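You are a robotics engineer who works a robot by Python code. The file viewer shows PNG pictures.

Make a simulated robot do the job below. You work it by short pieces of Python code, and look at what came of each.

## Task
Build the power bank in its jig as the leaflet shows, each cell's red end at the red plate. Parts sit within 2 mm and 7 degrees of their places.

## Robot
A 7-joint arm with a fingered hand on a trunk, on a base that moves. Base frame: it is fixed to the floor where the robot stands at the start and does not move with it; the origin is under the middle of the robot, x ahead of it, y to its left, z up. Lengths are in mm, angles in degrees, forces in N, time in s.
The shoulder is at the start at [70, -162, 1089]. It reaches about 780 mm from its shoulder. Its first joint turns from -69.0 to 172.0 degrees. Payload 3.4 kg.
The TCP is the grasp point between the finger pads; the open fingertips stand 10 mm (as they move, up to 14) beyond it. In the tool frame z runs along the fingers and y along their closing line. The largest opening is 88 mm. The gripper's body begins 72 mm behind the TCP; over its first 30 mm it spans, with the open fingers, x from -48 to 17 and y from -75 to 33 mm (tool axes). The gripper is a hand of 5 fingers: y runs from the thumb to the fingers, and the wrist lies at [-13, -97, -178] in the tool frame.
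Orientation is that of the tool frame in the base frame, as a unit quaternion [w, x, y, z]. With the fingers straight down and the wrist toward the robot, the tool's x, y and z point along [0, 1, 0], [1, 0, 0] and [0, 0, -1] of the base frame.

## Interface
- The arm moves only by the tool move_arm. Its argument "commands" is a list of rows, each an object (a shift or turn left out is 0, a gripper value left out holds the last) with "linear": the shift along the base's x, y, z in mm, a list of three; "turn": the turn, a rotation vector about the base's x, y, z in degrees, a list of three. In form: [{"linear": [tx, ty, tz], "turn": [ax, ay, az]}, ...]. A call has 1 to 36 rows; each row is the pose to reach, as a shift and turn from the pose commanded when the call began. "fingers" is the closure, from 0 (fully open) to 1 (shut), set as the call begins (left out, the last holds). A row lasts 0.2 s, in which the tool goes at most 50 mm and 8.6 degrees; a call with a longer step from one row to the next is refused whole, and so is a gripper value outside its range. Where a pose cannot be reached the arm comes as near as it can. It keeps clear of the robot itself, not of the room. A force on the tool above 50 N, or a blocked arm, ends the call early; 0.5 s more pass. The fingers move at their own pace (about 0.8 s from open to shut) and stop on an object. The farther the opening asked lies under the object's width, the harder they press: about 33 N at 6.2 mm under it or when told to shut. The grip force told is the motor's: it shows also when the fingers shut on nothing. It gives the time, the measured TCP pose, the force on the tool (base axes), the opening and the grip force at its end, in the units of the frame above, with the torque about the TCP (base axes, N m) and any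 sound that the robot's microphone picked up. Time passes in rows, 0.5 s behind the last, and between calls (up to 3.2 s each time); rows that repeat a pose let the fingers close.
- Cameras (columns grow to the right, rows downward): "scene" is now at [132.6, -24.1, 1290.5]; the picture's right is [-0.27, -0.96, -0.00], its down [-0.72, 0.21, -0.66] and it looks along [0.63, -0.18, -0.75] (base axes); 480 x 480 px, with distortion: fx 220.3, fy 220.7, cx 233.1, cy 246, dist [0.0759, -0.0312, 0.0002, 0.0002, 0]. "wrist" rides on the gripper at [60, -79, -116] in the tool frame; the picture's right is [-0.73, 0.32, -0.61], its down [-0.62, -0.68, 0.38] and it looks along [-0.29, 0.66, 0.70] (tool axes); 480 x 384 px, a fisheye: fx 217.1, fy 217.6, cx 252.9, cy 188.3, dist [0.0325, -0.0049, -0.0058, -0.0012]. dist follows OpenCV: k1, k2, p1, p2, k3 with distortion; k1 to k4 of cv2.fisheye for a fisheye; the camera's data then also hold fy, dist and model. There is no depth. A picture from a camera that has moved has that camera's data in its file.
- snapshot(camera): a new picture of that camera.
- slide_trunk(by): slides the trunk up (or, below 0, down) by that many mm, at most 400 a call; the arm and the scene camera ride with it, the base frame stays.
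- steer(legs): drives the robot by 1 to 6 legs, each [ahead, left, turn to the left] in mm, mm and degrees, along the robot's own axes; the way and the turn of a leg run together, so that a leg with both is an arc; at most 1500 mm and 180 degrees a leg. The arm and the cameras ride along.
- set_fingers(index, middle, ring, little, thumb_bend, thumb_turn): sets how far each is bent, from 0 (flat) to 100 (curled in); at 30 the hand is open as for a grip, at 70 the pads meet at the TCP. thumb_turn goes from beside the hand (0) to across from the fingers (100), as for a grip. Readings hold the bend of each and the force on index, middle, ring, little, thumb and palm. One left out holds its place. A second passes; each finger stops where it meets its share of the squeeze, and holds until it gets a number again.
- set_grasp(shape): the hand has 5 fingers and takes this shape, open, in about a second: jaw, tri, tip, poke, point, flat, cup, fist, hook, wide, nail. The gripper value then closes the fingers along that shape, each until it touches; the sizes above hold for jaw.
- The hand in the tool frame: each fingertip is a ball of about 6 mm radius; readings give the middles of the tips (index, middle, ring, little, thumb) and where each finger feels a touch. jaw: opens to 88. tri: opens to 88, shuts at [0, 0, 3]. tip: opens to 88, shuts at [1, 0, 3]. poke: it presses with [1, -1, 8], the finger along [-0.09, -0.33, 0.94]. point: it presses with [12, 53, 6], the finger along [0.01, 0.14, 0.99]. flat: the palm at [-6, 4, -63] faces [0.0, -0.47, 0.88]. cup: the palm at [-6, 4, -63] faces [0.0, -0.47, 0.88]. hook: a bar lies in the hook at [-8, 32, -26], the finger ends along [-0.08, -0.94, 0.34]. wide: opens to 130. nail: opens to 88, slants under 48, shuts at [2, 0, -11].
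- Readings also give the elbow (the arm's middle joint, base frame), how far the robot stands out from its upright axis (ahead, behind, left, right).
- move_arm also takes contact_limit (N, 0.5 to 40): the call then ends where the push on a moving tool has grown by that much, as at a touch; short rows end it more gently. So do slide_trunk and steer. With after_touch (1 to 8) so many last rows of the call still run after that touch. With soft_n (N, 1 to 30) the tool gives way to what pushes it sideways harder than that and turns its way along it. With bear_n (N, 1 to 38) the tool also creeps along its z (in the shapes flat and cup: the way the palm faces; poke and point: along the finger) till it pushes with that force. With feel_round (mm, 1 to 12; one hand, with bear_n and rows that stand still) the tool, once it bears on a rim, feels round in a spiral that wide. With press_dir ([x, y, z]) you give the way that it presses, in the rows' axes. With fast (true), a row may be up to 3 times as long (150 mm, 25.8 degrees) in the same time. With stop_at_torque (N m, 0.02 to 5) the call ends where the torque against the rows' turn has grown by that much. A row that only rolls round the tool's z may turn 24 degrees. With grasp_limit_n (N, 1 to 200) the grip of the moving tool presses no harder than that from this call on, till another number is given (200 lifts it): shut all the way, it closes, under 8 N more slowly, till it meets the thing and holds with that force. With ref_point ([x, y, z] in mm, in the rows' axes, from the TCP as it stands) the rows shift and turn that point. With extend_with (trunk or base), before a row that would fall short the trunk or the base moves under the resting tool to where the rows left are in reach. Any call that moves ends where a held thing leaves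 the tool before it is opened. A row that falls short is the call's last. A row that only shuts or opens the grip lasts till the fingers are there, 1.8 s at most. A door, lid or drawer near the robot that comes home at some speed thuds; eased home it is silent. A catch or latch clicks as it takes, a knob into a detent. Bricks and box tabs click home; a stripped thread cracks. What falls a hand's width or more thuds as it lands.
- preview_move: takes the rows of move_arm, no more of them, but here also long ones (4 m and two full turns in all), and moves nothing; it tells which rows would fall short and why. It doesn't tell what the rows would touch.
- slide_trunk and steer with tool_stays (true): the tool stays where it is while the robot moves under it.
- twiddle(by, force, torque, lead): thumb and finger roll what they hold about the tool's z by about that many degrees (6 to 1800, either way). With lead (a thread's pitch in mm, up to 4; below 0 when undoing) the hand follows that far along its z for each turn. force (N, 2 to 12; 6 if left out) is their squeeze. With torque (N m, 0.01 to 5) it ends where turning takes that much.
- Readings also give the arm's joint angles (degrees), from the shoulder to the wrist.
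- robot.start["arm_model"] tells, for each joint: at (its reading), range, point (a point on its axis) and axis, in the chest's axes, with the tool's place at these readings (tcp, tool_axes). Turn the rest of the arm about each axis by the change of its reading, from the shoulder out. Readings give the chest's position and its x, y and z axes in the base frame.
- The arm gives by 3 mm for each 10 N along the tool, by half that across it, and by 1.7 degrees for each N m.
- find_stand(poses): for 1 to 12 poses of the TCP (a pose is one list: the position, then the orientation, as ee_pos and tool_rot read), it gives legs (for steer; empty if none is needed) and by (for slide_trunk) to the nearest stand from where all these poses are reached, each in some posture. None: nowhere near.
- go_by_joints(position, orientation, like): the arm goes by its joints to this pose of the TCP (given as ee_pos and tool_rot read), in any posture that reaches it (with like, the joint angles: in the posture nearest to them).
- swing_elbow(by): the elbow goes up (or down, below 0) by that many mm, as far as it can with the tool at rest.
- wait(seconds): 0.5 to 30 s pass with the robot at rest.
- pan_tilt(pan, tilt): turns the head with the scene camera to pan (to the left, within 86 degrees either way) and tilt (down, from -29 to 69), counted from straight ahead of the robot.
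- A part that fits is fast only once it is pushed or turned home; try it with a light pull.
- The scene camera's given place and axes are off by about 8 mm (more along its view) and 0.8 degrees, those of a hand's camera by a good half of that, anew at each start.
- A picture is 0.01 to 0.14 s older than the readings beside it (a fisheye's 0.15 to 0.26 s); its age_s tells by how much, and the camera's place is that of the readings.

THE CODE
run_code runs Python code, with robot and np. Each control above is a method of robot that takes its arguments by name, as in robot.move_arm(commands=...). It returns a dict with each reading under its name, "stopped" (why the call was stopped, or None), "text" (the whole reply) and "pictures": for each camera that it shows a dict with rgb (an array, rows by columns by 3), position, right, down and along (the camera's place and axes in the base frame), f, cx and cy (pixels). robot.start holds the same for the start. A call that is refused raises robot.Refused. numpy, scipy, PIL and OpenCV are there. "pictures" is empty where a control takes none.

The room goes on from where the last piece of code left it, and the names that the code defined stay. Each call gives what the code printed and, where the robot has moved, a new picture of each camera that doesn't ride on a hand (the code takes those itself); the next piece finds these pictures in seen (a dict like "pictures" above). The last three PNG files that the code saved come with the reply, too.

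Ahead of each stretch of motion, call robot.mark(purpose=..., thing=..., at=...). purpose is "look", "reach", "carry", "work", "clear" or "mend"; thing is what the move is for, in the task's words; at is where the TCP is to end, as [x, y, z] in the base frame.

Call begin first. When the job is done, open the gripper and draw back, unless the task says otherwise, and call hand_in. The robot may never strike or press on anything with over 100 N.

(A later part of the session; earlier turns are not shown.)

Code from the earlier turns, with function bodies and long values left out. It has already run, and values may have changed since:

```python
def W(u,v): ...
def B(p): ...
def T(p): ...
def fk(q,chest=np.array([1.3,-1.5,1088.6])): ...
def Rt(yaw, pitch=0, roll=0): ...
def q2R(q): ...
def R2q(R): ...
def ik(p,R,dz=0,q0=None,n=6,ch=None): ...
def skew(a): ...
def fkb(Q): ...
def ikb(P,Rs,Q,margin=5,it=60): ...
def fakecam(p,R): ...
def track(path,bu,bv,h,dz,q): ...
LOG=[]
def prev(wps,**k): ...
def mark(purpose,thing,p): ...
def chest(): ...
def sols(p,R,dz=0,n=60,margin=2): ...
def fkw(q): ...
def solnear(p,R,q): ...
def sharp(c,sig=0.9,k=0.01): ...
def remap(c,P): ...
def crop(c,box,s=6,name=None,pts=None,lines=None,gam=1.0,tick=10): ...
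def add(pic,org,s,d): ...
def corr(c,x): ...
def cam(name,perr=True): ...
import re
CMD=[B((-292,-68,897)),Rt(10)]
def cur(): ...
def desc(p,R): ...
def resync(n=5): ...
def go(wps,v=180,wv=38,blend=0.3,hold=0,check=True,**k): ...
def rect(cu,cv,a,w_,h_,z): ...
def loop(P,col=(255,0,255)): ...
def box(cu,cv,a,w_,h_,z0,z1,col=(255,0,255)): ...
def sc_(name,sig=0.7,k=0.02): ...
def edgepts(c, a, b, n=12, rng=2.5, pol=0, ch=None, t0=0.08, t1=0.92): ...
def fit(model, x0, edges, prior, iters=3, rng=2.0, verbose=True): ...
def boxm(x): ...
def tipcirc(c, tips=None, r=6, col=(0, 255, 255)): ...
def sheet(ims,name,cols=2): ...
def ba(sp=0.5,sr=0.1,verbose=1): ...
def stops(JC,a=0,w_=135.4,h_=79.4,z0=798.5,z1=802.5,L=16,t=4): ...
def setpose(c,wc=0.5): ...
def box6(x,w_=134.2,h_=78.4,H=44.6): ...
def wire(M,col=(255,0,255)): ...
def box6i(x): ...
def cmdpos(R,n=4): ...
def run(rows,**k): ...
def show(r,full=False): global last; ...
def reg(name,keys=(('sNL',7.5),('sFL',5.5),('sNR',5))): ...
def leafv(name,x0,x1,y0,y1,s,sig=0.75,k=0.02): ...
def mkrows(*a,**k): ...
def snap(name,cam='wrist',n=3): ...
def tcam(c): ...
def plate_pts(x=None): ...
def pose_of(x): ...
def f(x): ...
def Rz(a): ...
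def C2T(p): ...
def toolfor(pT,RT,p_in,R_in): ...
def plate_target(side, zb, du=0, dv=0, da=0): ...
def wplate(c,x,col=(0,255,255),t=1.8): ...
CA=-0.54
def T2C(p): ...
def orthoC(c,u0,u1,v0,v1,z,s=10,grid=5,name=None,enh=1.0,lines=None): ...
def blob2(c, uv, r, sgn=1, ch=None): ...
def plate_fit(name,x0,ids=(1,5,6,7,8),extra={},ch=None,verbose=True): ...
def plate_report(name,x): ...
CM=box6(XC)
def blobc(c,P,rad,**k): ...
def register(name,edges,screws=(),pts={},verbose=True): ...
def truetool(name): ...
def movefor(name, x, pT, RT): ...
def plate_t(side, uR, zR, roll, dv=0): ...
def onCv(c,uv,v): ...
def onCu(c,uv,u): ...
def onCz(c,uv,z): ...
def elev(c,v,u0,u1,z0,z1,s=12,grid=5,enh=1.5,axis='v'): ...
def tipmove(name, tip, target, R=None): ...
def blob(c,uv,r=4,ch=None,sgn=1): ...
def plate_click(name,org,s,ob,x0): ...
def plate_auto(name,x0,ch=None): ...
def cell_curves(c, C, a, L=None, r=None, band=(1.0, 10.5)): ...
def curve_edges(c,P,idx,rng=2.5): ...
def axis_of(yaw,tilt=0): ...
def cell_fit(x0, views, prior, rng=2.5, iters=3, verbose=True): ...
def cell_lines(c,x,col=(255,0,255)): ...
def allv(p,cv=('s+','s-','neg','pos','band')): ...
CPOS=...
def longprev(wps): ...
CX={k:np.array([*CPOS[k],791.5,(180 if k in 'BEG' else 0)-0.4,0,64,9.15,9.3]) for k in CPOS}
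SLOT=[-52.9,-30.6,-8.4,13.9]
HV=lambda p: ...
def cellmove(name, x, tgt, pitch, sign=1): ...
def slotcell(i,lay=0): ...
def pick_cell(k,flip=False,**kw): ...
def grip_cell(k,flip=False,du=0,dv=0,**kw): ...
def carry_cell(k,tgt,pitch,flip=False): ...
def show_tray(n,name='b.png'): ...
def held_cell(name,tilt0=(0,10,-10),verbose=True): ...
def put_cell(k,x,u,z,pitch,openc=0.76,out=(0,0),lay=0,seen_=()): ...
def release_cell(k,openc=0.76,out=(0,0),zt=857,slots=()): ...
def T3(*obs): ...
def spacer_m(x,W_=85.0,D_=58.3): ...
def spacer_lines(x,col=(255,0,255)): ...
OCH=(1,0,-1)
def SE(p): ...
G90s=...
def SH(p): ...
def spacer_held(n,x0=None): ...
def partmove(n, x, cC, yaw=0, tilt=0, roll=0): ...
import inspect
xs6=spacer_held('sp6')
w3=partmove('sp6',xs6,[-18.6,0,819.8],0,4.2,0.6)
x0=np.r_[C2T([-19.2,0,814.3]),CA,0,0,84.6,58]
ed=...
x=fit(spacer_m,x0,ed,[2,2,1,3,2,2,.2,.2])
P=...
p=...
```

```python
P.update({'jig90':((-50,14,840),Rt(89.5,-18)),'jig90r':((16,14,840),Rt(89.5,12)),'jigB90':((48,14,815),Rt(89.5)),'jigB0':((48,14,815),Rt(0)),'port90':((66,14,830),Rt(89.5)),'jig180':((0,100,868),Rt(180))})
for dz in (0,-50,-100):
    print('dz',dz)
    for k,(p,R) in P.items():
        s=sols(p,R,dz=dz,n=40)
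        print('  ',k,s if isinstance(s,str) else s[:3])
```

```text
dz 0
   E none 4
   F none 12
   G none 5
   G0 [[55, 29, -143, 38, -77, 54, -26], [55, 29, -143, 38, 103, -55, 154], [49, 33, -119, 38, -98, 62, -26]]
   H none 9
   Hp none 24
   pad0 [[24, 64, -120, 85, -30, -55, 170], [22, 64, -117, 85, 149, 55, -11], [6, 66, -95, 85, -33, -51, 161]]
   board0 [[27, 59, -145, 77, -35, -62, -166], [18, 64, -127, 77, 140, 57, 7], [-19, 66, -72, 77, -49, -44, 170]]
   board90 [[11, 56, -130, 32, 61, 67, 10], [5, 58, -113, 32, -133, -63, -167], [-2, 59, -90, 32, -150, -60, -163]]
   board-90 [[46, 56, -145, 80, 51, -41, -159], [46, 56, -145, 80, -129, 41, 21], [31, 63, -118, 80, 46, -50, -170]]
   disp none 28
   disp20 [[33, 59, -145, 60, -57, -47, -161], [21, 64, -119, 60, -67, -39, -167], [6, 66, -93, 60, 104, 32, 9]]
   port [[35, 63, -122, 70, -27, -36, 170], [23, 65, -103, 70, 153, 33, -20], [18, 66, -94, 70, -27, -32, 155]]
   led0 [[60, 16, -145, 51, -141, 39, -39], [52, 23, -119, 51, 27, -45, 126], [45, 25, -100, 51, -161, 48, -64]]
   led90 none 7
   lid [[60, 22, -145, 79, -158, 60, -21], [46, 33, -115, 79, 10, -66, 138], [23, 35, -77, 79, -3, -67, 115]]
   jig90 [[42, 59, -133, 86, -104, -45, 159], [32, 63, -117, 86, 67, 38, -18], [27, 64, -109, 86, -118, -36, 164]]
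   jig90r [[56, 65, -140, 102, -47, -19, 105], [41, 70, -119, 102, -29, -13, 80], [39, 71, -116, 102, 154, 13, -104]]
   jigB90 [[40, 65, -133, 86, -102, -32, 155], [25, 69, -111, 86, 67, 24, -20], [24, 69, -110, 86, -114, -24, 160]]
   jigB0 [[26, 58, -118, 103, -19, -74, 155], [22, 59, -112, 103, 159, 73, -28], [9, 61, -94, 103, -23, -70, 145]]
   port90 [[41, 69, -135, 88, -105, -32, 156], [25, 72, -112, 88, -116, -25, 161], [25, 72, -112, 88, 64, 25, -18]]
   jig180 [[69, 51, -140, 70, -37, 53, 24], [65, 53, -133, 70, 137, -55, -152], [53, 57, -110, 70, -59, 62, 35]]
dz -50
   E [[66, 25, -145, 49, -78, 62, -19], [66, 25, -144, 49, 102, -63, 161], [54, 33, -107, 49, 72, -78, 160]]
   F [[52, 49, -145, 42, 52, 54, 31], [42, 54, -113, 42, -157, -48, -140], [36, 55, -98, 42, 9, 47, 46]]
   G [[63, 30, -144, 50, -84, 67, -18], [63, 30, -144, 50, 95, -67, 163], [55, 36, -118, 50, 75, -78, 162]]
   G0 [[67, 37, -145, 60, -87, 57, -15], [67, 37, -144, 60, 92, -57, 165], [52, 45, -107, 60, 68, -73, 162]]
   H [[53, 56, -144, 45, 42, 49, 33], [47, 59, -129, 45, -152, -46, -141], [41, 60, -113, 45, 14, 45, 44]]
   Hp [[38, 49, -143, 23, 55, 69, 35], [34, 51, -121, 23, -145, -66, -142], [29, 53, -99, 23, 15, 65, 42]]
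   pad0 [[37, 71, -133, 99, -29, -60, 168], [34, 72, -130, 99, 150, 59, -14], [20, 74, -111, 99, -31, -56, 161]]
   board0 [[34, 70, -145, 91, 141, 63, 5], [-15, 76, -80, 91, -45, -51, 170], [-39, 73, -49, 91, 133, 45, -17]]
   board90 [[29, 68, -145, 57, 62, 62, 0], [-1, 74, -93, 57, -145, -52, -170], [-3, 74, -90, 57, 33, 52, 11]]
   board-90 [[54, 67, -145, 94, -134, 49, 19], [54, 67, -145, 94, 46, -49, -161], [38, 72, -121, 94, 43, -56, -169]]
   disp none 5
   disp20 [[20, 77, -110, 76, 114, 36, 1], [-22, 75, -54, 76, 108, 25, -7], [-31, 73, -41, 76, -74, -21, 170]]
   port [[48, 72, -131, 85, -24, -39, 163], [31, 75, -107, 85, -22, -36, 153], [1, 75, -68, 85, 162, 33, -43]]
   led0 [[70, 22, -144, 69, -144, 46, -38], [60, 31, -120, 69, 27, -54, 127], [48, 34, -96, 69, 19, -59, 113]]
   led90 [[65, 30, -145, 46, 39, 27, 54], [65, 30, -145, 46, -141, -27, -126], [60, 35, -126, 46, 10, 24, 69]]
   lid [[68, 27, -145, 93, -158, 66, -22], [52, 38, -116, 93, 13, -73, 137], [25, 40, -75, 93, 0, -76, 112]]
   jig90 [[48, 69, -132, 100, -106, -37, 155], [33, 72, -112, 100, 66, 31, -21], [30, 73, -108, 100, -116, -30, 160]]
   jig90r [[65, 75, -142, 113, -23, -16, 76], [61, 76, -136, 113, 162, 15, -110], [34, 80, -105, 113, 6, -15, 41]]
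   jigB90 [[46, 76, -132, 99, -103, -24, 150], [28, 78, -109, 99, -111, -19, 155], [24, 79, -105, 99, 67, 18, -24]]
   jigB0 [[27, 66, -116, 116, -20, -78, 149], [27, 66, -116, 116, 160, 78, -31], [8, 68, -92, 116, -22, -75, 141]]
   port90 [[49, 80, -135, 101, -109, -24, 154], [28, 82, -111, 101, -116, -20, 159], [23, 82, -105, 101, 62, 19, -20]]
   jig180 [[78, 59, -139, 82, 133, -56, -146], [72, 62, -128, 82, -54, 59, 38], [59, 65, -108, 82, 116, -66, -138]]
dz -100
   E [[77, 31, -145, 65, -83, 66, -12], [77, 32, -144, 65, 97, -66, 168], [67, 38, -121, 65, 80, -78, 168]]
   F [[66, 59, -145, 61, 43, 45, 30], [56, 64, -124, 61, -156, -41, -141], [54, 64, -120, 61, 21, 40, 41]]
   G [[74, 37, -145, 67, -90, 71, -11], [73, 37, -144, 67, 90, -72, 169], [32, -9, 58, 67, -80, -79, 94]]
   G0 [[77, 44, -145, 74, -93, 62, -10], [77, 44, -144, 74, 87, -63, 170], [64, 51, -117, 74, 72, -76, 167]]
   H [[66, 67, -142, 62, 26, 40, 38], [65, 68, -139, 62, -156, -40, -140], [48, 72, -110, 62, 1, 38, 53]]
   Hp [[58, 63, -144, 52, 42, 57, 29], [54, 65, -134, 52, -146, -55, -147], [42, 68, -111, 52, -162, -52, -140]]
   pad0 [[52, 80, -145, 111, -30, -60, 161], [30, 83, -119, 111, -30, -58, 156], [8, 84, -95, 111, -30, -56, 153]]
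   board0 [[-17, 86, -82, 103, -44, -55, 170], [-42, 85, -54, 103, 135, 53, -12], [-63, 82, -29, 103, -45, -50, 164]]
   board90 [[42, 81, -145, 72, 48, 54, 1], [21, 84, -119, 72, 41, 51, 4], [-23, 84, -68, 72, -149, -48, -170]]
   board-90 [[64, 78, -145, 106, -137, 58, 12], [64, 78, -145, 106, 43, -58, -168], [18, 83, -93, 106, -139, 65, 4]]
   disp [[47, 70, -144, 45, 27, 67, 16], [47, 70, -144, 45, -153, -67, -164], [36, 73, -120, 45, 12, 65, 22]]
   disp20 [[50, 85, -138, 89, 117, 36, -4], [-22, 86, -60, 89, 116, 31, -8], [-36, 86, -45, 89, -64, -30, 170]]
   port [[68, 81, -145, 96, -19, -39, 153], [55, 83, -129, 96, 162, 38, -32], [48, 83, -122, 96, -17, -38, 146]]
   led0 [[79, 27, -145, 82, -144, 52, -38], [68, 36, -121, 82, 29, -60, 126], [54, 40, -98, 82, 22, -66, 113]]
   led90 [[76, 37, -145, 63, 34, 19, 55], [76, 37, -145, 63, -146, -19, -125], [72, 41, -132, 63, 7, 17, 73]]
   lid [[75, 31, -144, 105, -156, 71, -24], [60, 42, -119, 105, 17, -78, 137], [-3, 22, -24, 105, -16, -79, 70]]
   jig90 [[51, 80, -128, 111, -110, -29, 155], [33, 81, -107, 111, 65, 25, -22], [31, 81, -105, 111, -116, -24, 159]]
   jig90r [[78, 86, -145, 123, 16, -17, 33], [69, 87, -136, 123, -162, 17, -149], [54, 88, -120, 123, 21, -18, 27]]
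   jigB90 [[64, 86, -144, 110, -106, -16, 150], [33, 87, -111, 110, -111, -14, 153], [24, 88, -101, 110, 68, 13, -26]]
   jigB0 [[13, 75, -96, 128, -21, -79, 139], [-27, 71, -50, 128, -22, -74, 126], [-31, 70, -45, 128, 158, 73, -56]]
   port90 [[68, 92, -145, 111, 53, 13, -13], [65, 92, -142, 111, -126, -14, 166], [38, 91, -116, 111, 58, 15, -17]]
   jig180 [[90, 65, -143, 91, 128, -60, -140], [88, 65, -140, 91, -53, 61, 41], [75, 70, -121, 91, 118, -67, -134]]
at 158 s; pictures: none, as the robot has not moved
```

```python
import ast
for t in LOG[-42:]:
    d=dict(l.split(': ',1) for l in t.split('\n') if ': ' in l)
    try: print(d['time'],desc(np.array(ast.literal_eval(d['ee_pos'])),q2R(ast.literal_eval(d['tool_rot']))),np.round(ast.literal_eval(d['joint angles'])).astype(int).tolist(),d['finger_gap'],d['finger forces'])
    except Exception as e: print('x',e)
print([ (j['range']) for j in robot.start['arm_model']['joints']] if 'joints' in robot.start['arm_model'] else robot.start['arm_model'])
```

```text
84.1 [-15.8  49.4 847.2] yaw -10.6 p -14.9 r 0.6 [-30, 26, -20, 104, -46, -66, 102] 0.0 [9.1, 11.5, 0.0, 0.0, 21.3, 0.1]
85.6 [-15.6  49.7 846.9] yaw -10.6 p -14.9 r 0.4 [-30, 26, -20, 104, -46, -66, 102] 26.8 [0.0, 0.1, 0.0, 0.0, 0.1, 0.0]
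89.1 [ 11.  118.  826.7] yaw 90.0 p -0.1 r 0.1 [0, 63, -51, 73, -40, 26, 73] 29.7 [0.1, 0.0, 0.1, 0.0, 0.1, 0.0]
90.5 [ 12.  119.4 795.6] yaw 89.9 p -0.5 r -0.0 [1, 56, -49, 62, -39, 30, 67] 29.0 [0.0, 7.3, 0.1, 0.0, 0.0, 0.0]
91.7 [ 11.1 119.  794.6] yaw 89.9 p -0.2 r 0.0 [2, 56, -50, 62, -40, 30, 68] 15.0 [1.4, 5.6, 0.0, 0.1, 5.0, 0.0]
94.3 [-28.9  16.3 851. ] yaw 89.7 p -10.1 r -0.1 [-24, 61, -35, 94, -30, 14, 57] 15.2 [0.5, 2.0, 0.0, 0.0, 2.5, 0.0]
95.2 [-29.   16.3 851.1] yaw 89.7 p -10.1 r -0.1 [-24, 61, -35, 94, -30, 14, 57] 9.6 [7.0, 11.5, 0.0, 0.0, 18.1, 0.1]
97.2 [-25.2  16.1 848.5] yaw 96.0 p -14.7 r 11.2 [-14, 60, -40, 82, -32, 35, 65] 12.0 [3.5, 6.0, 0.0, 0.1, 9.6, 0.1]
99.2 [-26.1  13.8 818.3] yaw 98.3 p -15.4 r 13.1 [-8, 54, -43, 69, -34, 44, 63] 11.9 [4.0, 6.2, 0.0, 0.0, 10.5, 0.1]
100.5 [-24.7  14.4 817.1] yaw 98.3 p -15.4 r 13.1 [-8, 54, -43, 69, -34, 44, 63] 23.8 [0.0, 2.4, 0.0, 0.0, 0.0, 0.1]
101.6 [-21.6  16.  854.4] yaw 98.3 p -15.4 r 13.0 [-13, 61, -41, 80, -32, 39, 66] 24.2 [0.1, 0.0, 0.0, 0.0, 0.1, 0.0]
104.1 [ 52.3 116.6 824.4] yaw 89.9 p -0.2 r 0.3 [-8, 63, -42, 68, -36, 32, 65] 25.8 [0.0, 0.0, 0.1, 0.0, 0.0, 0.1]
105.2 [ 52.5 118.1 794.6] yaw 89.9 p -0.3 r 0.3 [-4, 56, -43, 57, -37, 36, 61] 25.8 [0.0, 0.0, 0.1, 0.0, 0.0, 0.0]
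106.3 [ 51.3 117.5 794.3] yaw 89.9 p -0.3 r 0.2 [-4, 56, -42, 57, -37, 36, 61] 16.0 [3.6, 4.5, 0.0, 0.1, 5.0, 0.0]
108.9 [ -8.   14.1 849.7] yaw 89.9 p -0.1 r 0.0 [-9, 70, -58, 99, -38, 1, 73] 12.2 [7.9, 7.7, 0.0, 0.0, 15.6, 0.0]
110.6 [ -6.5  12.9 823. ] yaw 88.7 p -0.0 r 0.4 [-10, 65, -55, 93, -38, 4, 71] 11.8 [8.2, 7.0, 0.0, 0.1, 15.1, 0.0]
111.8 [ -6.5  12.8 823.1] yaw 88.7 p -0.0 r 0.4 [-10, 65, -55, 93, -38, 4, 71] 21.3 [0.0, 0.0, 0.1, 0.0, 0.3, 0.1]
113.7 [ -6.3  14.1 857. ] yaw 88.7 p -0.0 r 0.4 [-9, 72, -58, 101, -36, 0, 73] 21.3 [0.0, 0.0, 0.0, 0.0, 0.1, 0.1]
116.3 [-69.4 118.6 824.5] yaw 89.5 p -0.1 r 0.0 [22, 60, -76, 76, -41, 14, 85] 24.6 [0.1, 0.1, 0.0, 0.0, 0.0, 0.0]
117.6 [-66.9 118.  793.2] yaw 89.5 p -0.1 r 0.1 [18, 54, -70, 67, -39, 19, 78] 24.6 [0.0, 0.3, 0.0, 0.1, 0.1, 0.0]
118.7 [-68.8 117.3 794. ] yaw 89.5 p -0.2 r 0.0 [18, 54, -70, 67, -39, 19, 78] 15.3 [3.2, 5.0, 0.1, 0.0, 4.7, 0.1]
121.1 [-48.8  14.4 851.9] yaw 89.5 p -17.9 r 0.1 [-26, 56, -29, 90, -24, 22, 48] 11.5 [7.3, 6.9, 0.1, 0.1, 14.2, 0.0]
122.5 [-46.5  15.5 840.8] yaw 89.0 p -18.4 r -0.4 [-26, 53, -28, 87, -26, 24, 48] 11.6 [8.6, 6.2, 0.0, 0.1, 13.4, 0.1]
123.9 [-47.4  15.3 841.5] yaw 89.0 p -18.3 r -0.5 [-25, 53, -28, 87, -26, 24, 48] 20.5 [0.0, 0.1, 0.1, 0.1, 0.1, 0.1]
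124.9 [-41.   14.6 860. ] yaw 89.0 p -18.3 r -0.5 [-30, 56, -25, 92, -24, 23, 48] 20.5 [0.0, 0.0, 0.0, 0.1, 0.0, 0.0]
130.0 [-29.4 119.  823.8] yaw -90.2 p 0.1 r -0.2 [59, 39, -126, 75, -106, 69, 4] 23.8 [0.0, 0.0, 0.0, 0.2, 0.0, 0.0]
131.2 [-30.4 119.8 794.8] yaw -90.6 p 0.0 r -0.4 [54, 35, -125, 65, -105, 66, 0] 23.8 [0.0, 0.0, 0.1, 0.0, 0.0, 0.1]
132.4 [-29.4 119.  795. ] yaw -90.6 p 0.0 r -0.4 [54, 35, -125, 66, -105, 66, 1] 13.8 [4.3, 5.7, 0.0, 0.0, 6.8, 0.0]
138.2 [ 15.5  15.  852.4] yaw 89.4 p 11.8 r -0.1 [59, 67, -142, 105, -44, -19, 101] 11.6 [8.9, 8.5, 0.0, 0.1, 17.1, 0.0]
139.3 [ 13.3  14.4 840.4] yaw 89.0 p 12.3 r -0.2 [53, 67, -135, 103, -41, -18, 97] 11.3 [7.3, 6.6, 0.0, 0.0, 13.5, 0.1]
140.7 [ 13.2  14.1 840.7] yaw 89.0 p 12.2 r -0.3 [53, 67, -135, 103, -41, -18, 97] 20.2 [0.0, 0.1, 0.1, 0.0, 0.0, 0.0]
141.6 [ 24.6  12.5 862.3] yaw 89.0 p 12.2 r -0.5 [55, 72, -135, 107, -36, -17, 89] 20.2 [0.0, 0.0, 0.0, 0.0, 0.1, 0.1]
143.6 [147.   -8.  828.1] yaw 89.8 p -0.2 r -0.1 [18, 73, -118, 80, -119, -41, 164] 58.5 [0.0, 0.0, 0.0, 0.0, 0.0, 0.0]
145.1 [148.8  -8.5 801.2] yaw 89.9 p -0.2 r -0.1 [16, 67, -118, 71, -119, -44, 167] 58.5 [0.0, 0.1, 0.1, 0.0, 0.1, 0.0]
146.4 [148.9  -8.4 801.3] yaw 89.9 p -0.1 r -0.1 [16, 67, -118, 71, -119, -44, 167] 34.5 [13.9, 11.4, 0.0, 0.0, 25.0, 0.1]
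149.2 [-17.4  15.4 868.1] yaw 89.4 p -8.2 r -0.1 [29, 74, -107, 99, -110, -22, 155] 40.7 [5.9, 3.4, 0.1, 0.0, 9.2, 0.0]
150.7 [-20.4  13.  845.7] yaw 88.8 p -9.3 r -0.2 [27, 69, -108, 94, -110, -26, 156] 39.8 [8.7, 5.5, 0.1, 0.0, 14.2, 0.0]
152.5 [-17.8  12.6 831.4] yaw 88.2 p -5.1 r -0.1 [25, 68, -105, 93, -104, -21, 150] 39.9 [7.2, 4.0, 0.0, 0.0, 11.2, 0.0]
153.9 [-17.4  16.4 829.4] yaw 88.3 p -4.2 r 0.1 [26, 67, -105, 92, -104, -20, 151] 40.0 [7.2, 5.6, 0.1, 0.2, 10.9, 0.1]
154.8 [-19.8  13.4 829.8] yaw 88.0 p -3.9 r 0.4 [26, 67, -104, 93, -102, -19, 149] 40.0 [6.7, 7.1, 0.0, 0.0, 11.8, 0.0]
156.4 [-17.6  12.4 830.6] yaw 88.1 p -3.9 r 0.4 [25, 68, -104, 93, -102, -19, 149] 47.1 [0.0, 3.1, 0.0, 0.0, 0.0, 0.1]
157.7 [-17.1  13.8 862.3] yaw 88.0 p -3.8 r 0.4 [26, 73, -102, 101, -97, -16, 142] 47.4 [0.1, 0.1, 0.0, 0.1, 0.1, 0.0]
{'at': [126.91, 3.83, -99.88, 110.88, 86.32, -80.79, 107.46], 'range': [[-66.0, 170.0], [-23.0, 147.0], [-147.0, 147.0], [2.0, 144.0], [-164.0, 164.0], [-81.0, 81.0], [-172.0, 172.0]], 'point': [[69.3, -94.5, 0.1], [69.3, -161.0, 0.1], [143.2, -167.2, 55.7], [320.1, -153.5, 182.6], [331.3, -66.6, 172.1], [306.7, 100.6, 117.9], [339.9, 100.6, 74.0]], 'axis': [[0.0, -1.0, 0.0006], [0.6011, -0.0005, -0.7992], [0.7974, -0.0665, 0.5997], [-0.583, 0.1717, 0.7941], [-0.1386, 0.9421, -0.3054], [0.7615, 0.2986, 0.5753], [0.6028, 0.0, -0.7979]], 'slides': [False, False, False, False, False, False, False], 'tcp': [403.8, 113.3, -59.8], 'tool_axes': [[0.0012, 1.0, 0.0008], [1.0, -0.0012, 0.0013], [0.0013, 0.0008, -1.0]]}
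at 158 s; pictures: none, as the robot has not moved
```

```python
print(CPOS)
u,v=CPOS['G']; p0=T(CMD[0])
wps=[((p0[0],p0[1]+35,875),Rt(150)),((u,v-20,885),Rt(245,-4)),((u-1,v,885),Rt(269.6,-8),110)]
prev(wps,v=180,wv=42,blend=0.3)
```

```text
{'A': (-69.1, 118.6), 'B': (-29.1, 118.4), 'C': (10.9, 118.1), 'D': (50.9, 117.8), 'E': (-68.5, 206.5), 'F': (-28.6, 206.2), 'G': (11.5, 205.9), 'H': (51.5, 205.6)}
24 rows: would fall short: row 5, 6, 7, 8, 9, 10, 11, 12, 13, 14, 15, 16, 17, 18, 19, 20, 21, 22, 23, 24 (row 5: joint 3, 7 at its end (1 is at the shoulder); short by 7.0 mm and 8.0 degrees; another posture of the arm reaches the last pose; with extend_with the robot looks for a place from which the rows are in reach)
fingertips at the last pose, as now bent (base frame): [[649.0, -230.0, 885.0], [636.0, -225.0, 886.0], [640.0, -181.0, 931.0], [631.0, -176.0, 938.0], [666.0, -174.0, 878.0]]
at 158 s; pictures: scene
```

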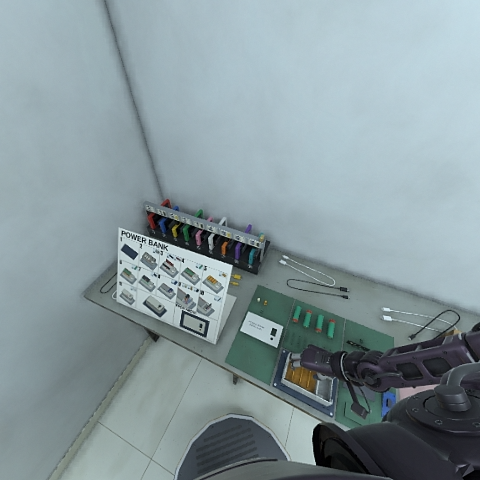

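```python
def tryw(wps,**k):
    rows=mkrows(wps,**k); t=robot.preview_move(commands=rows[:36])['text'].split('\n')[0]
    m=re.search(r'\((row.*?)[;]',t); return len(rows),(t[:30] if t.startswith('every') else m.group(1) if m else t[:150])
for (dv,dz,yw,pi,ro) in [(0,15,120,0,0),(0,15,120,10,0),(0,15,120,-10,0),(0,15,120,0,10),(0,15,120,0,-10),(0,25,110,10,10),(0,25,110,10,-10),(20,25,100,10,0),(20,25,100,0,15),(20,25,100,0,-15),(40,25,90,10,0),(40,25,90,10,15),(40,25,90,0,-15),(-20,25,150,0,0)]:
    wps=[((p0[0],p0[1]+dv,862+dz),Rt(yw,pi,ro)),((0,100,885),Rt(180)),((u,v-20,885),Rt(245,-4)),((u-1,v,885),Rt(269.6,-8),110)]
    print(dv,dz,yw,pi,ro,tryw(wps,v=180,wv=42,blend=0.3))
```

```text
0 15 120 0 0 (24, 'row 5: joint 3, 7 at its end (1 is at the shoulder)')
0 15 120 10 0 (24, 'every row is in reach')
0 15 120 -10 0 (24, 'row 5: joint 3, 7 at its end (1 is at the shoulder)')
0 15 120 0 10 (24, 'row 4: joint 3, 7 at its end (1 is at the shoulder)')
0 15 120 0 -10 (24, 'row 7: joint 3, 7 at its end (1 is at the shoulder)')
0 25 110 10 10 (25, 'row 4: joint 3, 7 at its end (1 is at the shoulder)')
0 25 110 10 -10 (24, 'every row is in reach')
20 25 100 10 0 (25, 'every row is in reach')
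20 25 100 0 15 (25, 'row 3: joint 3, 7 at its end (1 is at the shoulder)')
20 25 100 0 -15 (25, 'every row is in reach')
40 25 90 10 0 (25, 'every row is in reach')
40 25 90 10 15 (26, 'row 3: joint 3, 7 at its end (1 is at the shoulder)')
40 25 90 0 -15 (25, 'every row is in reach')
-20 25 150 0 0 (24, 'row 6: joint 3, 7 at its end (1 is at the shoulder)')
at 158 s; pictures: scene
```

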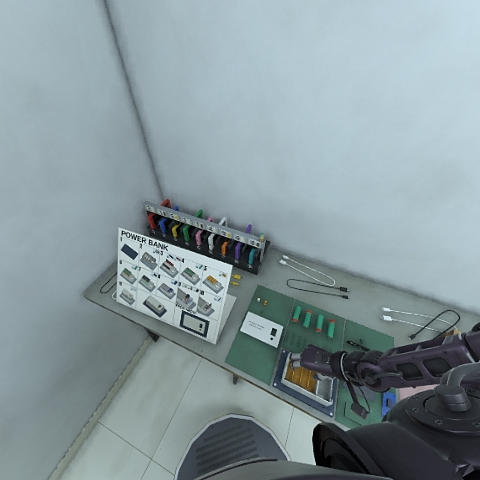

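```python
wps=[((p0[0],p0[1]+15,884),Rt(108,8,-8)),((0,100,885),Rt(180)),((u,v-20,885),Rt(245,-4)),((u-1,v,885),Rt(269.6,-8),110)]
print(tryw(wps,v=180,wv=42,blend=0.3))
mark('reach','cell',(u,v,795))
r=go(wps,v=180,wv=42,blend=0.3,fingers=0.72)
r=robot.slide_trunk(by=-60); show(r,True)
CMD[0]=CMD[0]+[0,0,-60]; resync()
snap('pG'); 
print({k:np.round(x,1).tolist() for k,x in CX.items()})
show_tray('pG')
```

```text
(24, 'every row is in reach')
t 163.5 [ 10.2 205.9 884.6] yaw -90.6 p -7.6 r 0.2 F [-0.4  0.2  0.2] gap 24.5 gf 0.1 ff [0.0, 0.0, 0.0, 0.1, 0.1, 0.1] q [71, 40, -139, 67, -94, 72, -11]
t 164.8 [ 11.6 206.4 825.1] yaw -90.6 p -7.6 r 0.2 F [-0.1 -0.  -0.5] gap 24.5 gf 0.1 ff [0.0, 0.1, 0.1, 0.0, 0.0, 0.0] q [71, 40, -139, 67, -94, 71, -11]
    time: 164.8
    ee_pos: [654.2, -200.9, 825.1]
    tool_rot: [0.065, 0.975, -0.211, -0.012]
    wrist_force: [0.0, 0.1, -0.5]
    ft_torque: [-0.01, 0.0, 0.01]
    finger_gap: 24.5
    gripper_force: 0.1
    shape: tri
    bend: [59.0, 59.0, 95.0, 96.0, 60.0, 100.0]
    finger forces: [0.0, 0.1, 0.1, 0.0, 0.0, 0.0]
    fingertips: [[7.8, 18.8, 3.2], [-7.0, 17.7, 3.2], [-21.3, -5.2, -45.6], [-29.7, -7.4, -52.5], [-0.5, -19.4, 2.3]]
    joint angles: [70.6, 39.7, -138.7, 66.7, -94.3, 71.4, -10.7]
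    elbow: [576.2, -152.3, 1216.1]
    trunk travel left (down, up): [-806.0, 134.0]
    robot x, y, heading: [191.9, 90.5, 16.6]
    stands out: [496.0, 261.0, 261.0, 451.0]
    chest position: [193.0, 91.7, 1320.4]
    chest axes: [[0.9583, 0.2857, -0.0006], [-0.2857, 0.9583, 0.0019], [0.0011, -0.0017, 1.0]]
    head pan, tilt: [-15.9, 48.8]
   cmd [ 10.8 205.7 824.4] yaw -90.4 p -8.0 r -0.0 (ang 0.63)
pG cam-implied tool [ 10.7 205.9 825.5] yaw -90.6 p -7.6 r 0.2 | cmd [ 10.8 205.7 824.4] yaw -90.4 p -8.0 r -0.0
{'A': [-69.1, 118.6, 791.5, -0.4, 0.0, 64.0, 9.2, 9.3], 'B': [-29.1, 118.4, 791.5, 179.6, 0.0, 64.0, 9.2, 9.3], 'C': [10.9, 118.1, 791.5, -0.4, 0.0, 64.0, 9.2, 9.3], 'D': [50.9, 117.8, 791.5, -0.4, 0.0, 64.0, 9.2, 9.3], 'E': [-68.5, 206.5, 791.5, 179.6, 0.0, 64.0, 9.2, 9.3], 'F': [-28.6, 206.2, 791.5, -0.4, 0.0, 64.0, 9.2, 9.3], 'G': [11.5, 205.9, 791.5, 179.6, 0.0, 64.0, 9.2, 9.3], 'H': [51.5, 205.6, 791.5, -0.4, 0.0, 64.0, 9.2, 9.3]}
at 165 s; pictures: scene, b.png
```

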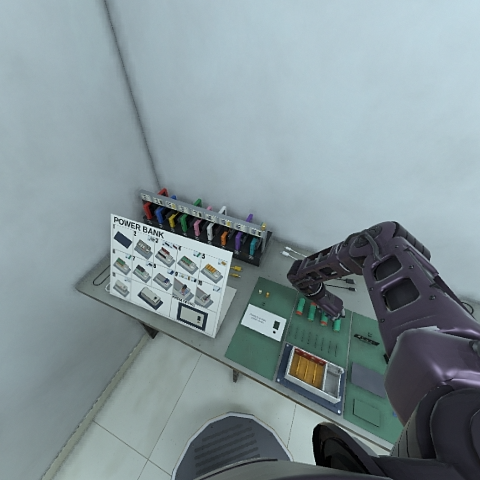

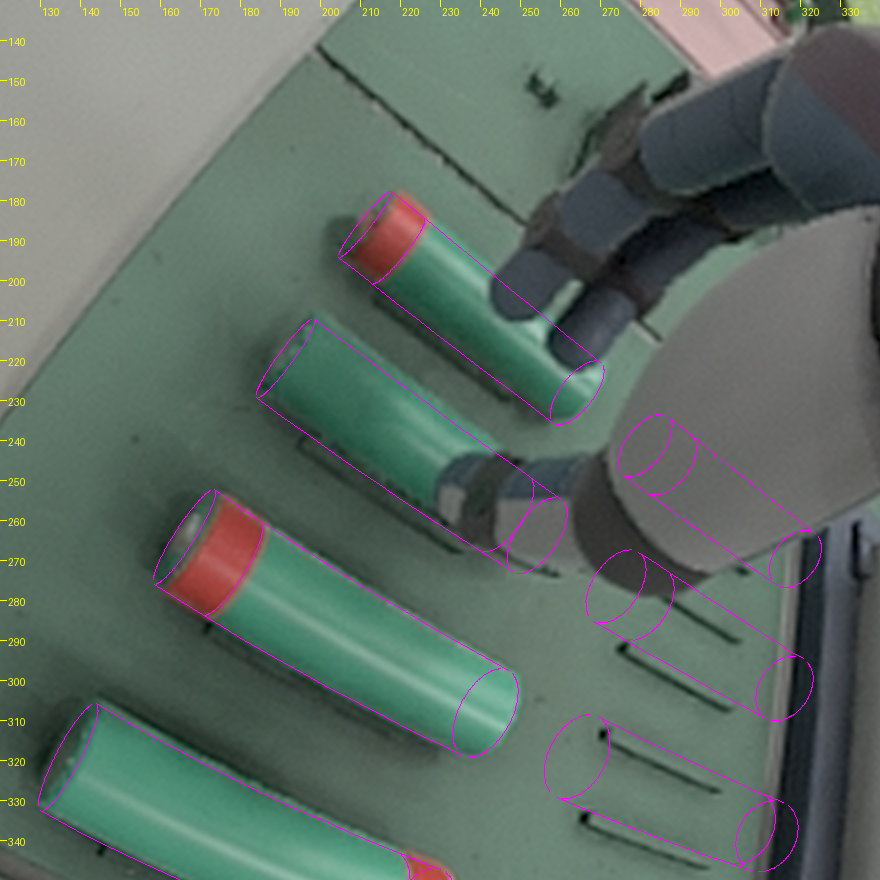

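```python
def grip2(k,flip,sh=1.2,z=795.0):
    u,v=CPOS[k]; s=-sh if flip else sh
    r=go([((u+s,v,z),None)],v=60,blend=0.2)
    r=run([{}],fingers=0.9); print(r['fingertips']); return snap('g'+k)
grip2('G',True)
assert last['gripper_force']>3 and 9<last['finger_gap']<19
xG=carry_cell('G',[SLOT[0]+1.8,0,851],-18,True)
```

```text
t 166.1 [ 11.4 205.5 796.3] yaw -90.6 p -7.6 r 0.2 F [-0.5 -0.4  2.4] gap 24.6 gf 0.1 ff [0.1, 0.0, 0.1, 0.0, 1.9, 0.0] q [64, 37, -134, 57, -95, 70, -14]
    touch: [-, -, -, -, [2.5, -20.9, 11.1]]
t 167.5 [ 11.4 205.7 795.8] yaw -90.5 p -7.6 r 0.2 F [ 0.2 -0.2  0.4] gap 12.2 gf 30.3 ff [15.7, 15.2, 0.1, 0.0, 31.6, 0.0] q [64, 37, -134, 57, -95, 70, -14]
    mean force: [0.35, 0.15, 1.35]
    touch: [[6.5, 10.6, 3.3], [-8.9, 9.4, 2.9], -, -, [0.0, -7.1, 1.8]]
[[6.6, 13.7, 2.7], [-8.6, 13.5, 3.2], [-20.5, -5.9, -50.8], [-29.9, -6.2, -54.7], [-0.2, -10.4, 2.6]]
gG cam-implied tool [ 10.7 205.  795.9] yaw -90.4 p -7.5 r 0.2 | cmd [ 10.3 205.9 795. ] yaw -90.4 p -8.0 r -0.0
t 173.2 [-48.2  14.1 852.5] yaw 89.4 p -17.7 r 0.3 F [ 0.2  0.4 -1.1] gap 12.7 gf 20.7 ff [8.3, 10.2, 0.0, 0.1, 18.4, 0.0] q [7, 77, -79, 105, 54, 22, -13]
    touch: [[7.5, 9.4, 3.7], [-5.8, 8.8, 3.1], -, -, [2.0, -9.5, 2.9]]
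hG cam-implied tool [-49.1  12.6 852. ] yaw 89.4 p -17.7 r 0.3 | cmd [-48.9  14.6 851. ] yaw 89.5 p -18.0 r -0.0
hG reg [ 0.64  0.48 -0.23 -0.01  0.04 -0.08] ['sNL'] n 33 rms 0.45 tool [-48.3  14.1 852.3] yaw 89.4 p -17.7 r 0.4
hG held cell: case frame [-51.6  -2.1 850.3] yaw -1.5 tilt -2.0 r 8.70 score 41 / 42 in tool [1.6 0.5 2.3]
at 173 s; pictures: scene, a.png
```

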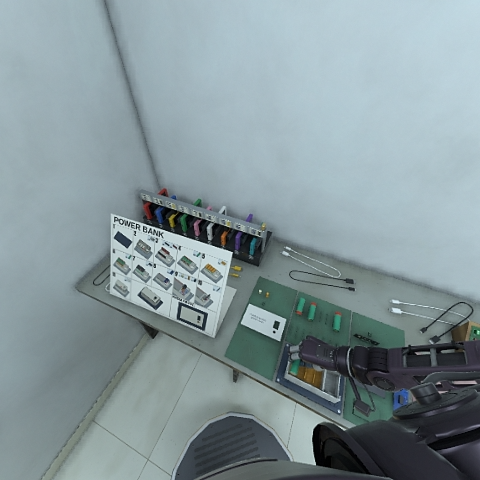

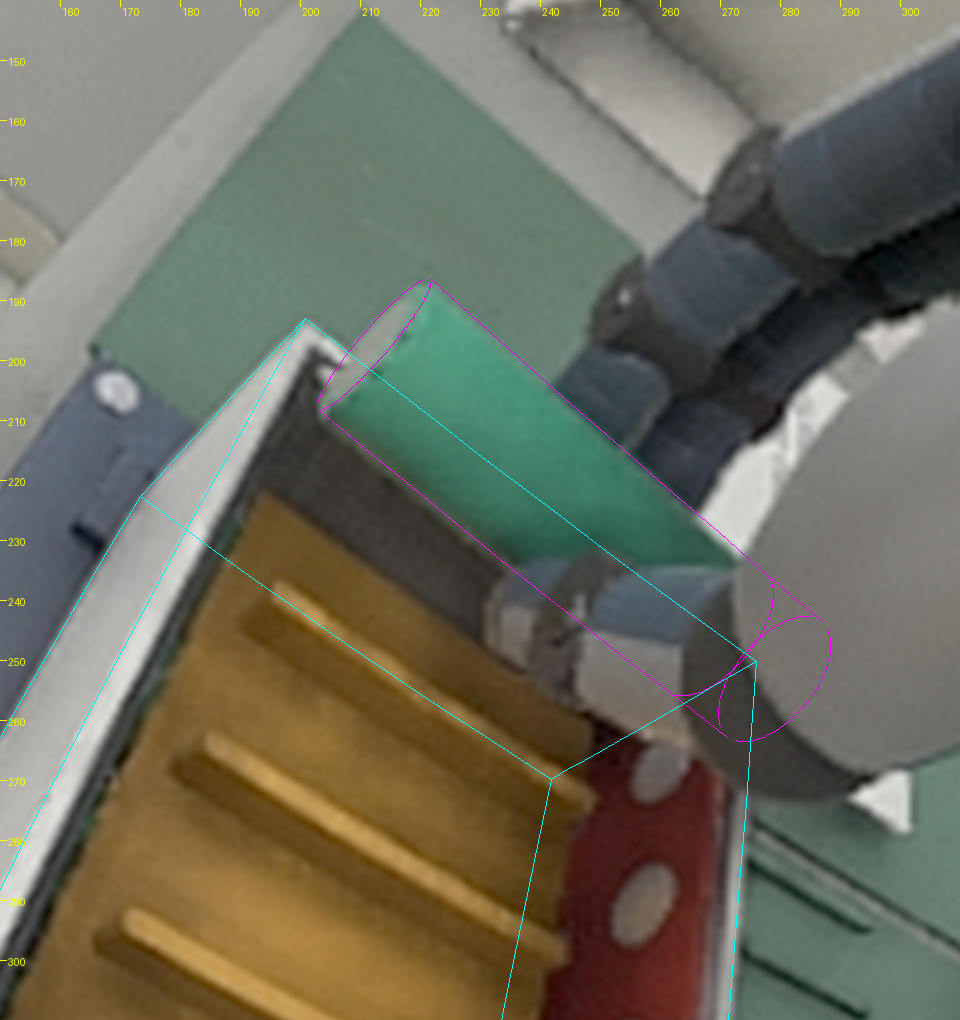

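```python
r,xx=put_cell('G',xG,SLOT[0]+1.8,838.5,-18)
crop(sc_('dG'),(150,140,310,310),6,'a.png',lines=cell_lines(cam('dG'),xx)+wire(CM,(0,255,255)),gam=1.4)
```

```text
t 174.8 [-48.5  15.5 840.9] yaw 90.6 p -17.7 r -1.0 F [-0.  -0.2  1.4] gap 12.7 gf 20.7 ff [10.3, 10.1, 0.1, 0.0, 18.8, 0.0] q [8, 75, -80, 102, 51, 23, -12]
    touch: [[7.6, 9.7, 4.2], [-6.8, 8.9, 3.2], -, -, [0.9, -8.9, 2.6]]
    stopped in row 3: the force on the tool changed by as much as was asked; the commanded pose now lies on the row's line, as far along as the tool got
    cmd [-48.5  16.3 840.6] yaw 90.5 p -18.3 r -1.4
dG cam-implied tool [-48.8  15.  841. ] yaw 90.6 p -17.9 r -0.9 | cmd [-48.5  16.3 840.6] yaw 90.5 p -18.3 r -1.4
dG reg [ 0.28  0.09 -0.37  0.03  0.05 -0.22] ['sNL'] n 32 rms 0.35 tool [-48.2  15.4 841.1] yaw 90.5 p -17.8 r -0.8
dG held cell: case frame [-51.6  -0.5 839.2] yaw -0.6 tilt -0.6 r 8.54 score 39 / 42 in tool [1.3 0.6 2.2]
at 175 s; pictures: scene, a.png
```

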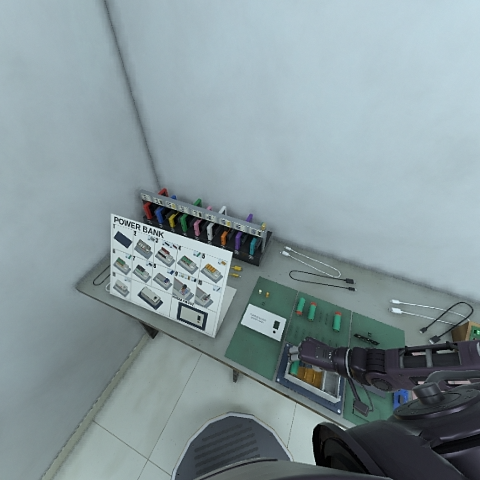

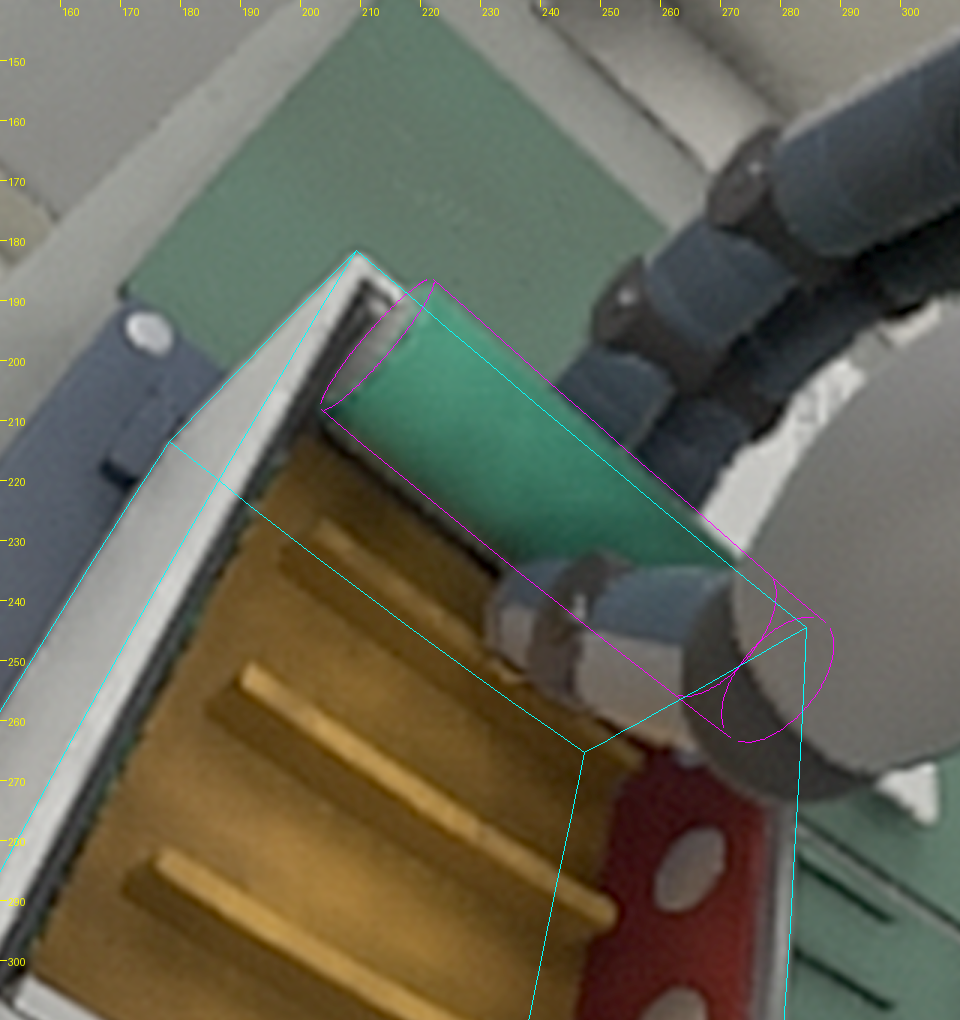

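```python
release_cell('G',out=(5,0),zt=858,slots=[(0,1)])
```

```text
t 176.6 [-47.8  17.  840.1] yaw 90.5 p -17.6 r -1.0 F [-0.7 -0.7 -0.1] gap 22.0 gf 0.0 ff [0.0, 0.1, 0.0, 0.0, 0.0, 0.0] q [8, 75, -80, 102, 51, 23, -12]
    mean force: [0.01, -0.11, 0.42]
t 177.4 [-44.5  15.2 857.1] yaw 90.5 p -17.6 r -1.0 F [ 0.5  0.1 -0.2] gap 22.4 gf 0.1 ff [0.0, 0.1, 0.0, 0.0, 0.1, 0.1] q [7, 78, -79, 106, 52, 23, -13]
oG cam-implied tool [-44.8  14.9 857.8] yaw 90.6 p -17.8 r -0.8 | cmd [-43.5  16.3 858. ] yaw 90.5 p -18.3 r -1.4
oG reg [-0.97  2.25 -0.18  0.08  0.02 -0.07] ['sNL'] n 42 rms 0.22 tool [-42.9  15.9 855.5] yaw 90.5 p -17.6 r -0.9
at 177 s; pictures: scene, a.png
```

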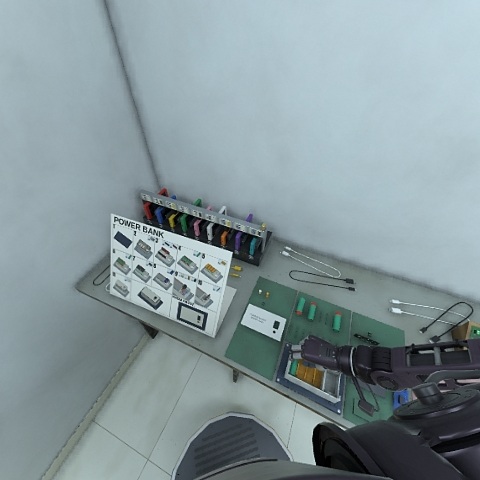

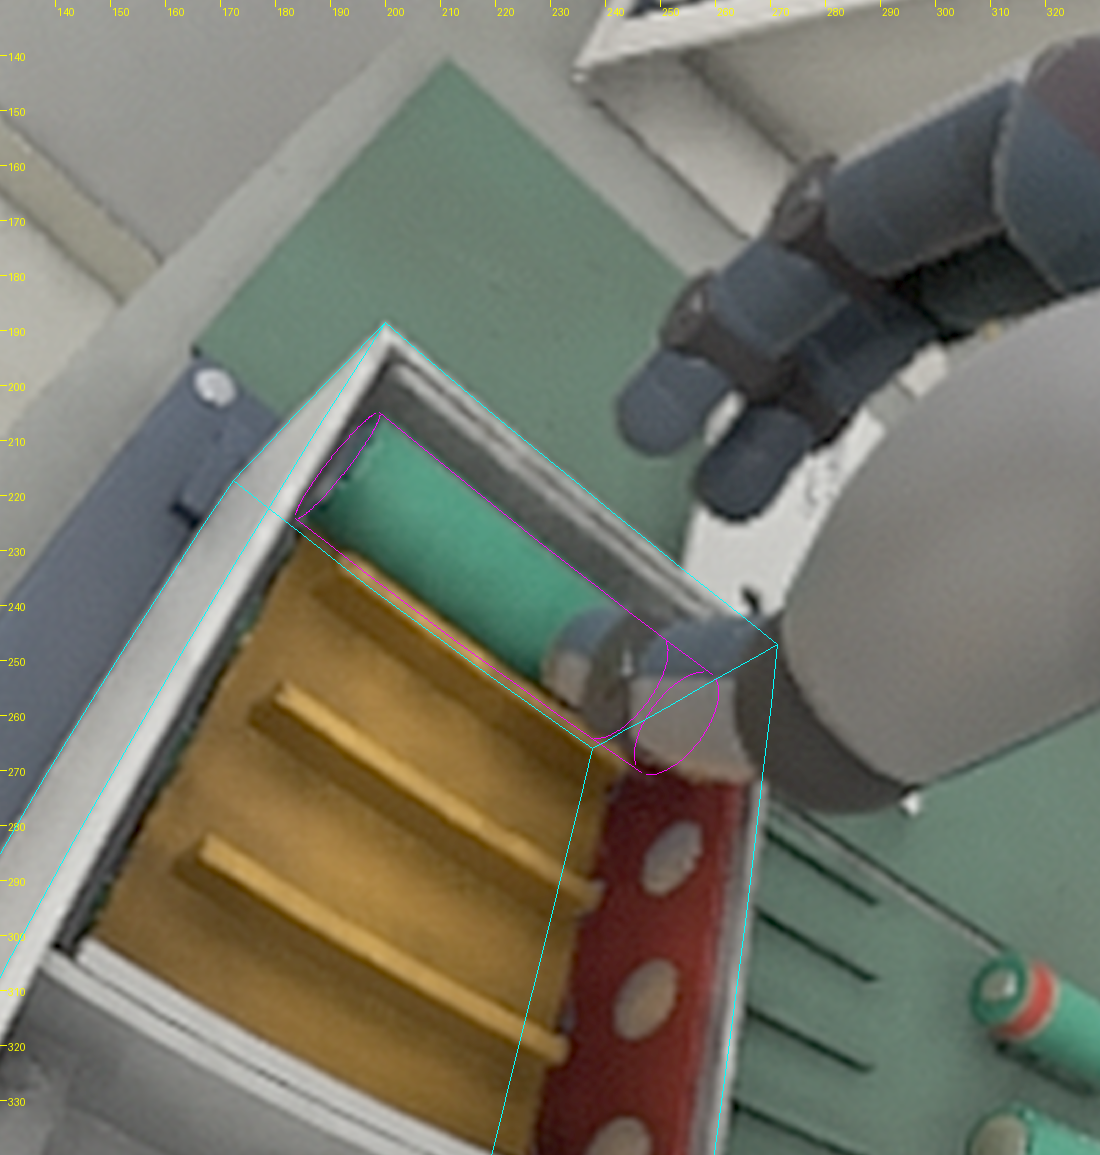

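```python
c=pick_cell('H'); show_tray('pH')
```

```text
t 179.7 [ 50.9 204.4 824.8] yaw 89.8 p 0.5 r 0.5 F [-0.8  0.2 -0.5] gap 25.6 gf 0.0 ff [0.0, 0.0, 0.0, 0.0, 0.0, 0.1] q [40, 71, -100, 60, -5, 38, 56]
pH cam-implied tool [ 49.4 204.6 825.6] yaw 89.5 p 0.3 r 0.4 | cmd [ 52.5 205.6 825. ] yaw 89.6 p 0.0 r 0.0
at 180 s; pictures: scene, b.png
```

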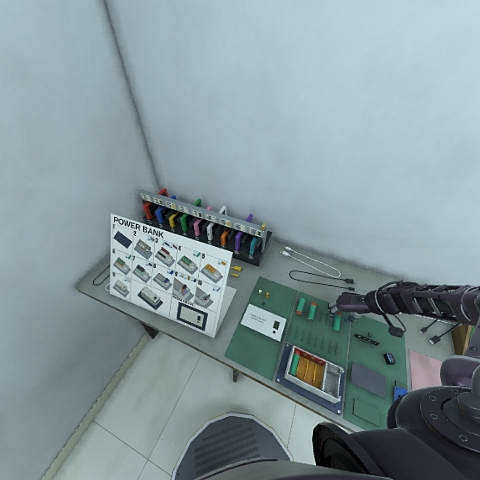

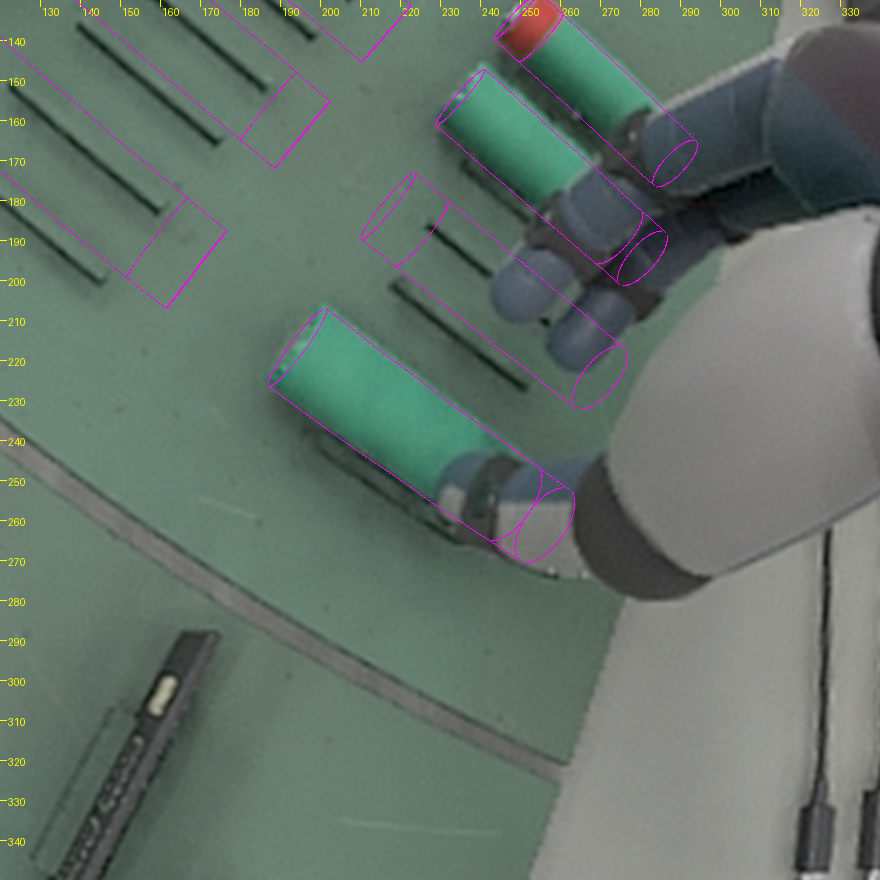

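```python
grip2('H',False,sh=1.2,z=794.8)
assert last['gripper_force']>3 and 9<last['finger_gap']<19
xH=carry_cell('H',[SLOT[3]-1.8,0,851],12,False)
```

```text
t 181.1 [ 52.  204.5 794.4] yaw 89.8 p 0.4 r 0.4 F [-0.2 -0.1 -0.8] gap 25.6 gf 0.2 ff [0.0, 0.0, 0.0, 0.0, 0.0, 0.0] q [35, 64, -97, 50, -2, 42, 52]
t 182.3 [ 51.5 204.6 794.8] yaw 89.8 p 0.4 r 0.4 F [-0.8 -0.5  1.5] gap 15.7 gf 10.7 ff [3.8, 5.7, 0.1, 0.0, 8.7, 0.0] q [35, 64, -97, 50, -2, 42, 52]
    mean force: [-0.07, 0.55, 0.76]
    touch: [[7.4, 9.9, 2.9], [-7.2, 10.1, 4.2], -, -, [0.2, -8.9, 2.9]]
[[6.6, 14.2, 2.6], [-6.4, 12.9, 4.0], [-21.6, -5.9, -48.0], [-30.7, -7.5, -54.2], [-0.7, -12.7, 1.6]]
gH cam-implied tool [ 50.9 203.5 795. ] yaw 89.7 p 0.3 r 0.4 | cmd [ 52.7 205.6 794.8] yaw 89.6 p 0.0 r 0.0
t 187.1 [ 13.6  14.3 851.5] yaw 89.3 p 12.2 r 0.4 F [-0.5  0.3  0.3] gap 12.8 gf 20.7 ff [8.4, 11.1, 0.1, 0.0, 19.2, 0.0] q [-44, 47, 7, 118, -122, 52, 139]
    touch: [[8.1, 9.9, 2.1], [-7.2, 8.9, 1.9], -, -, [0.3, -8.4, 0.7]]
hH cam-implied tool [ 12.1  14.9 852.7] yaw 89.2 p 12.1 r 0.4 | cmd [ 14.3  14.  851. ] yaw 89.5 p 12.0 r -0.0
hH reg [ 0.99 -0.48 -1.29 -0.01 -0.03 -0.06] ['sNL', 'sNR'] n 43 rms 0.27 tool [ 12.8  14.6 853.7] yaw 89.2 p 12.1 r 0.4
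hH held cell: case frame [  9.4   0.  851.9] yaw -0.3 tilt -2.5 r 9.22 score 37 / 41 in tool [0.6 1.6 1.5]
at 187 s; pictures: scene, a.png
```

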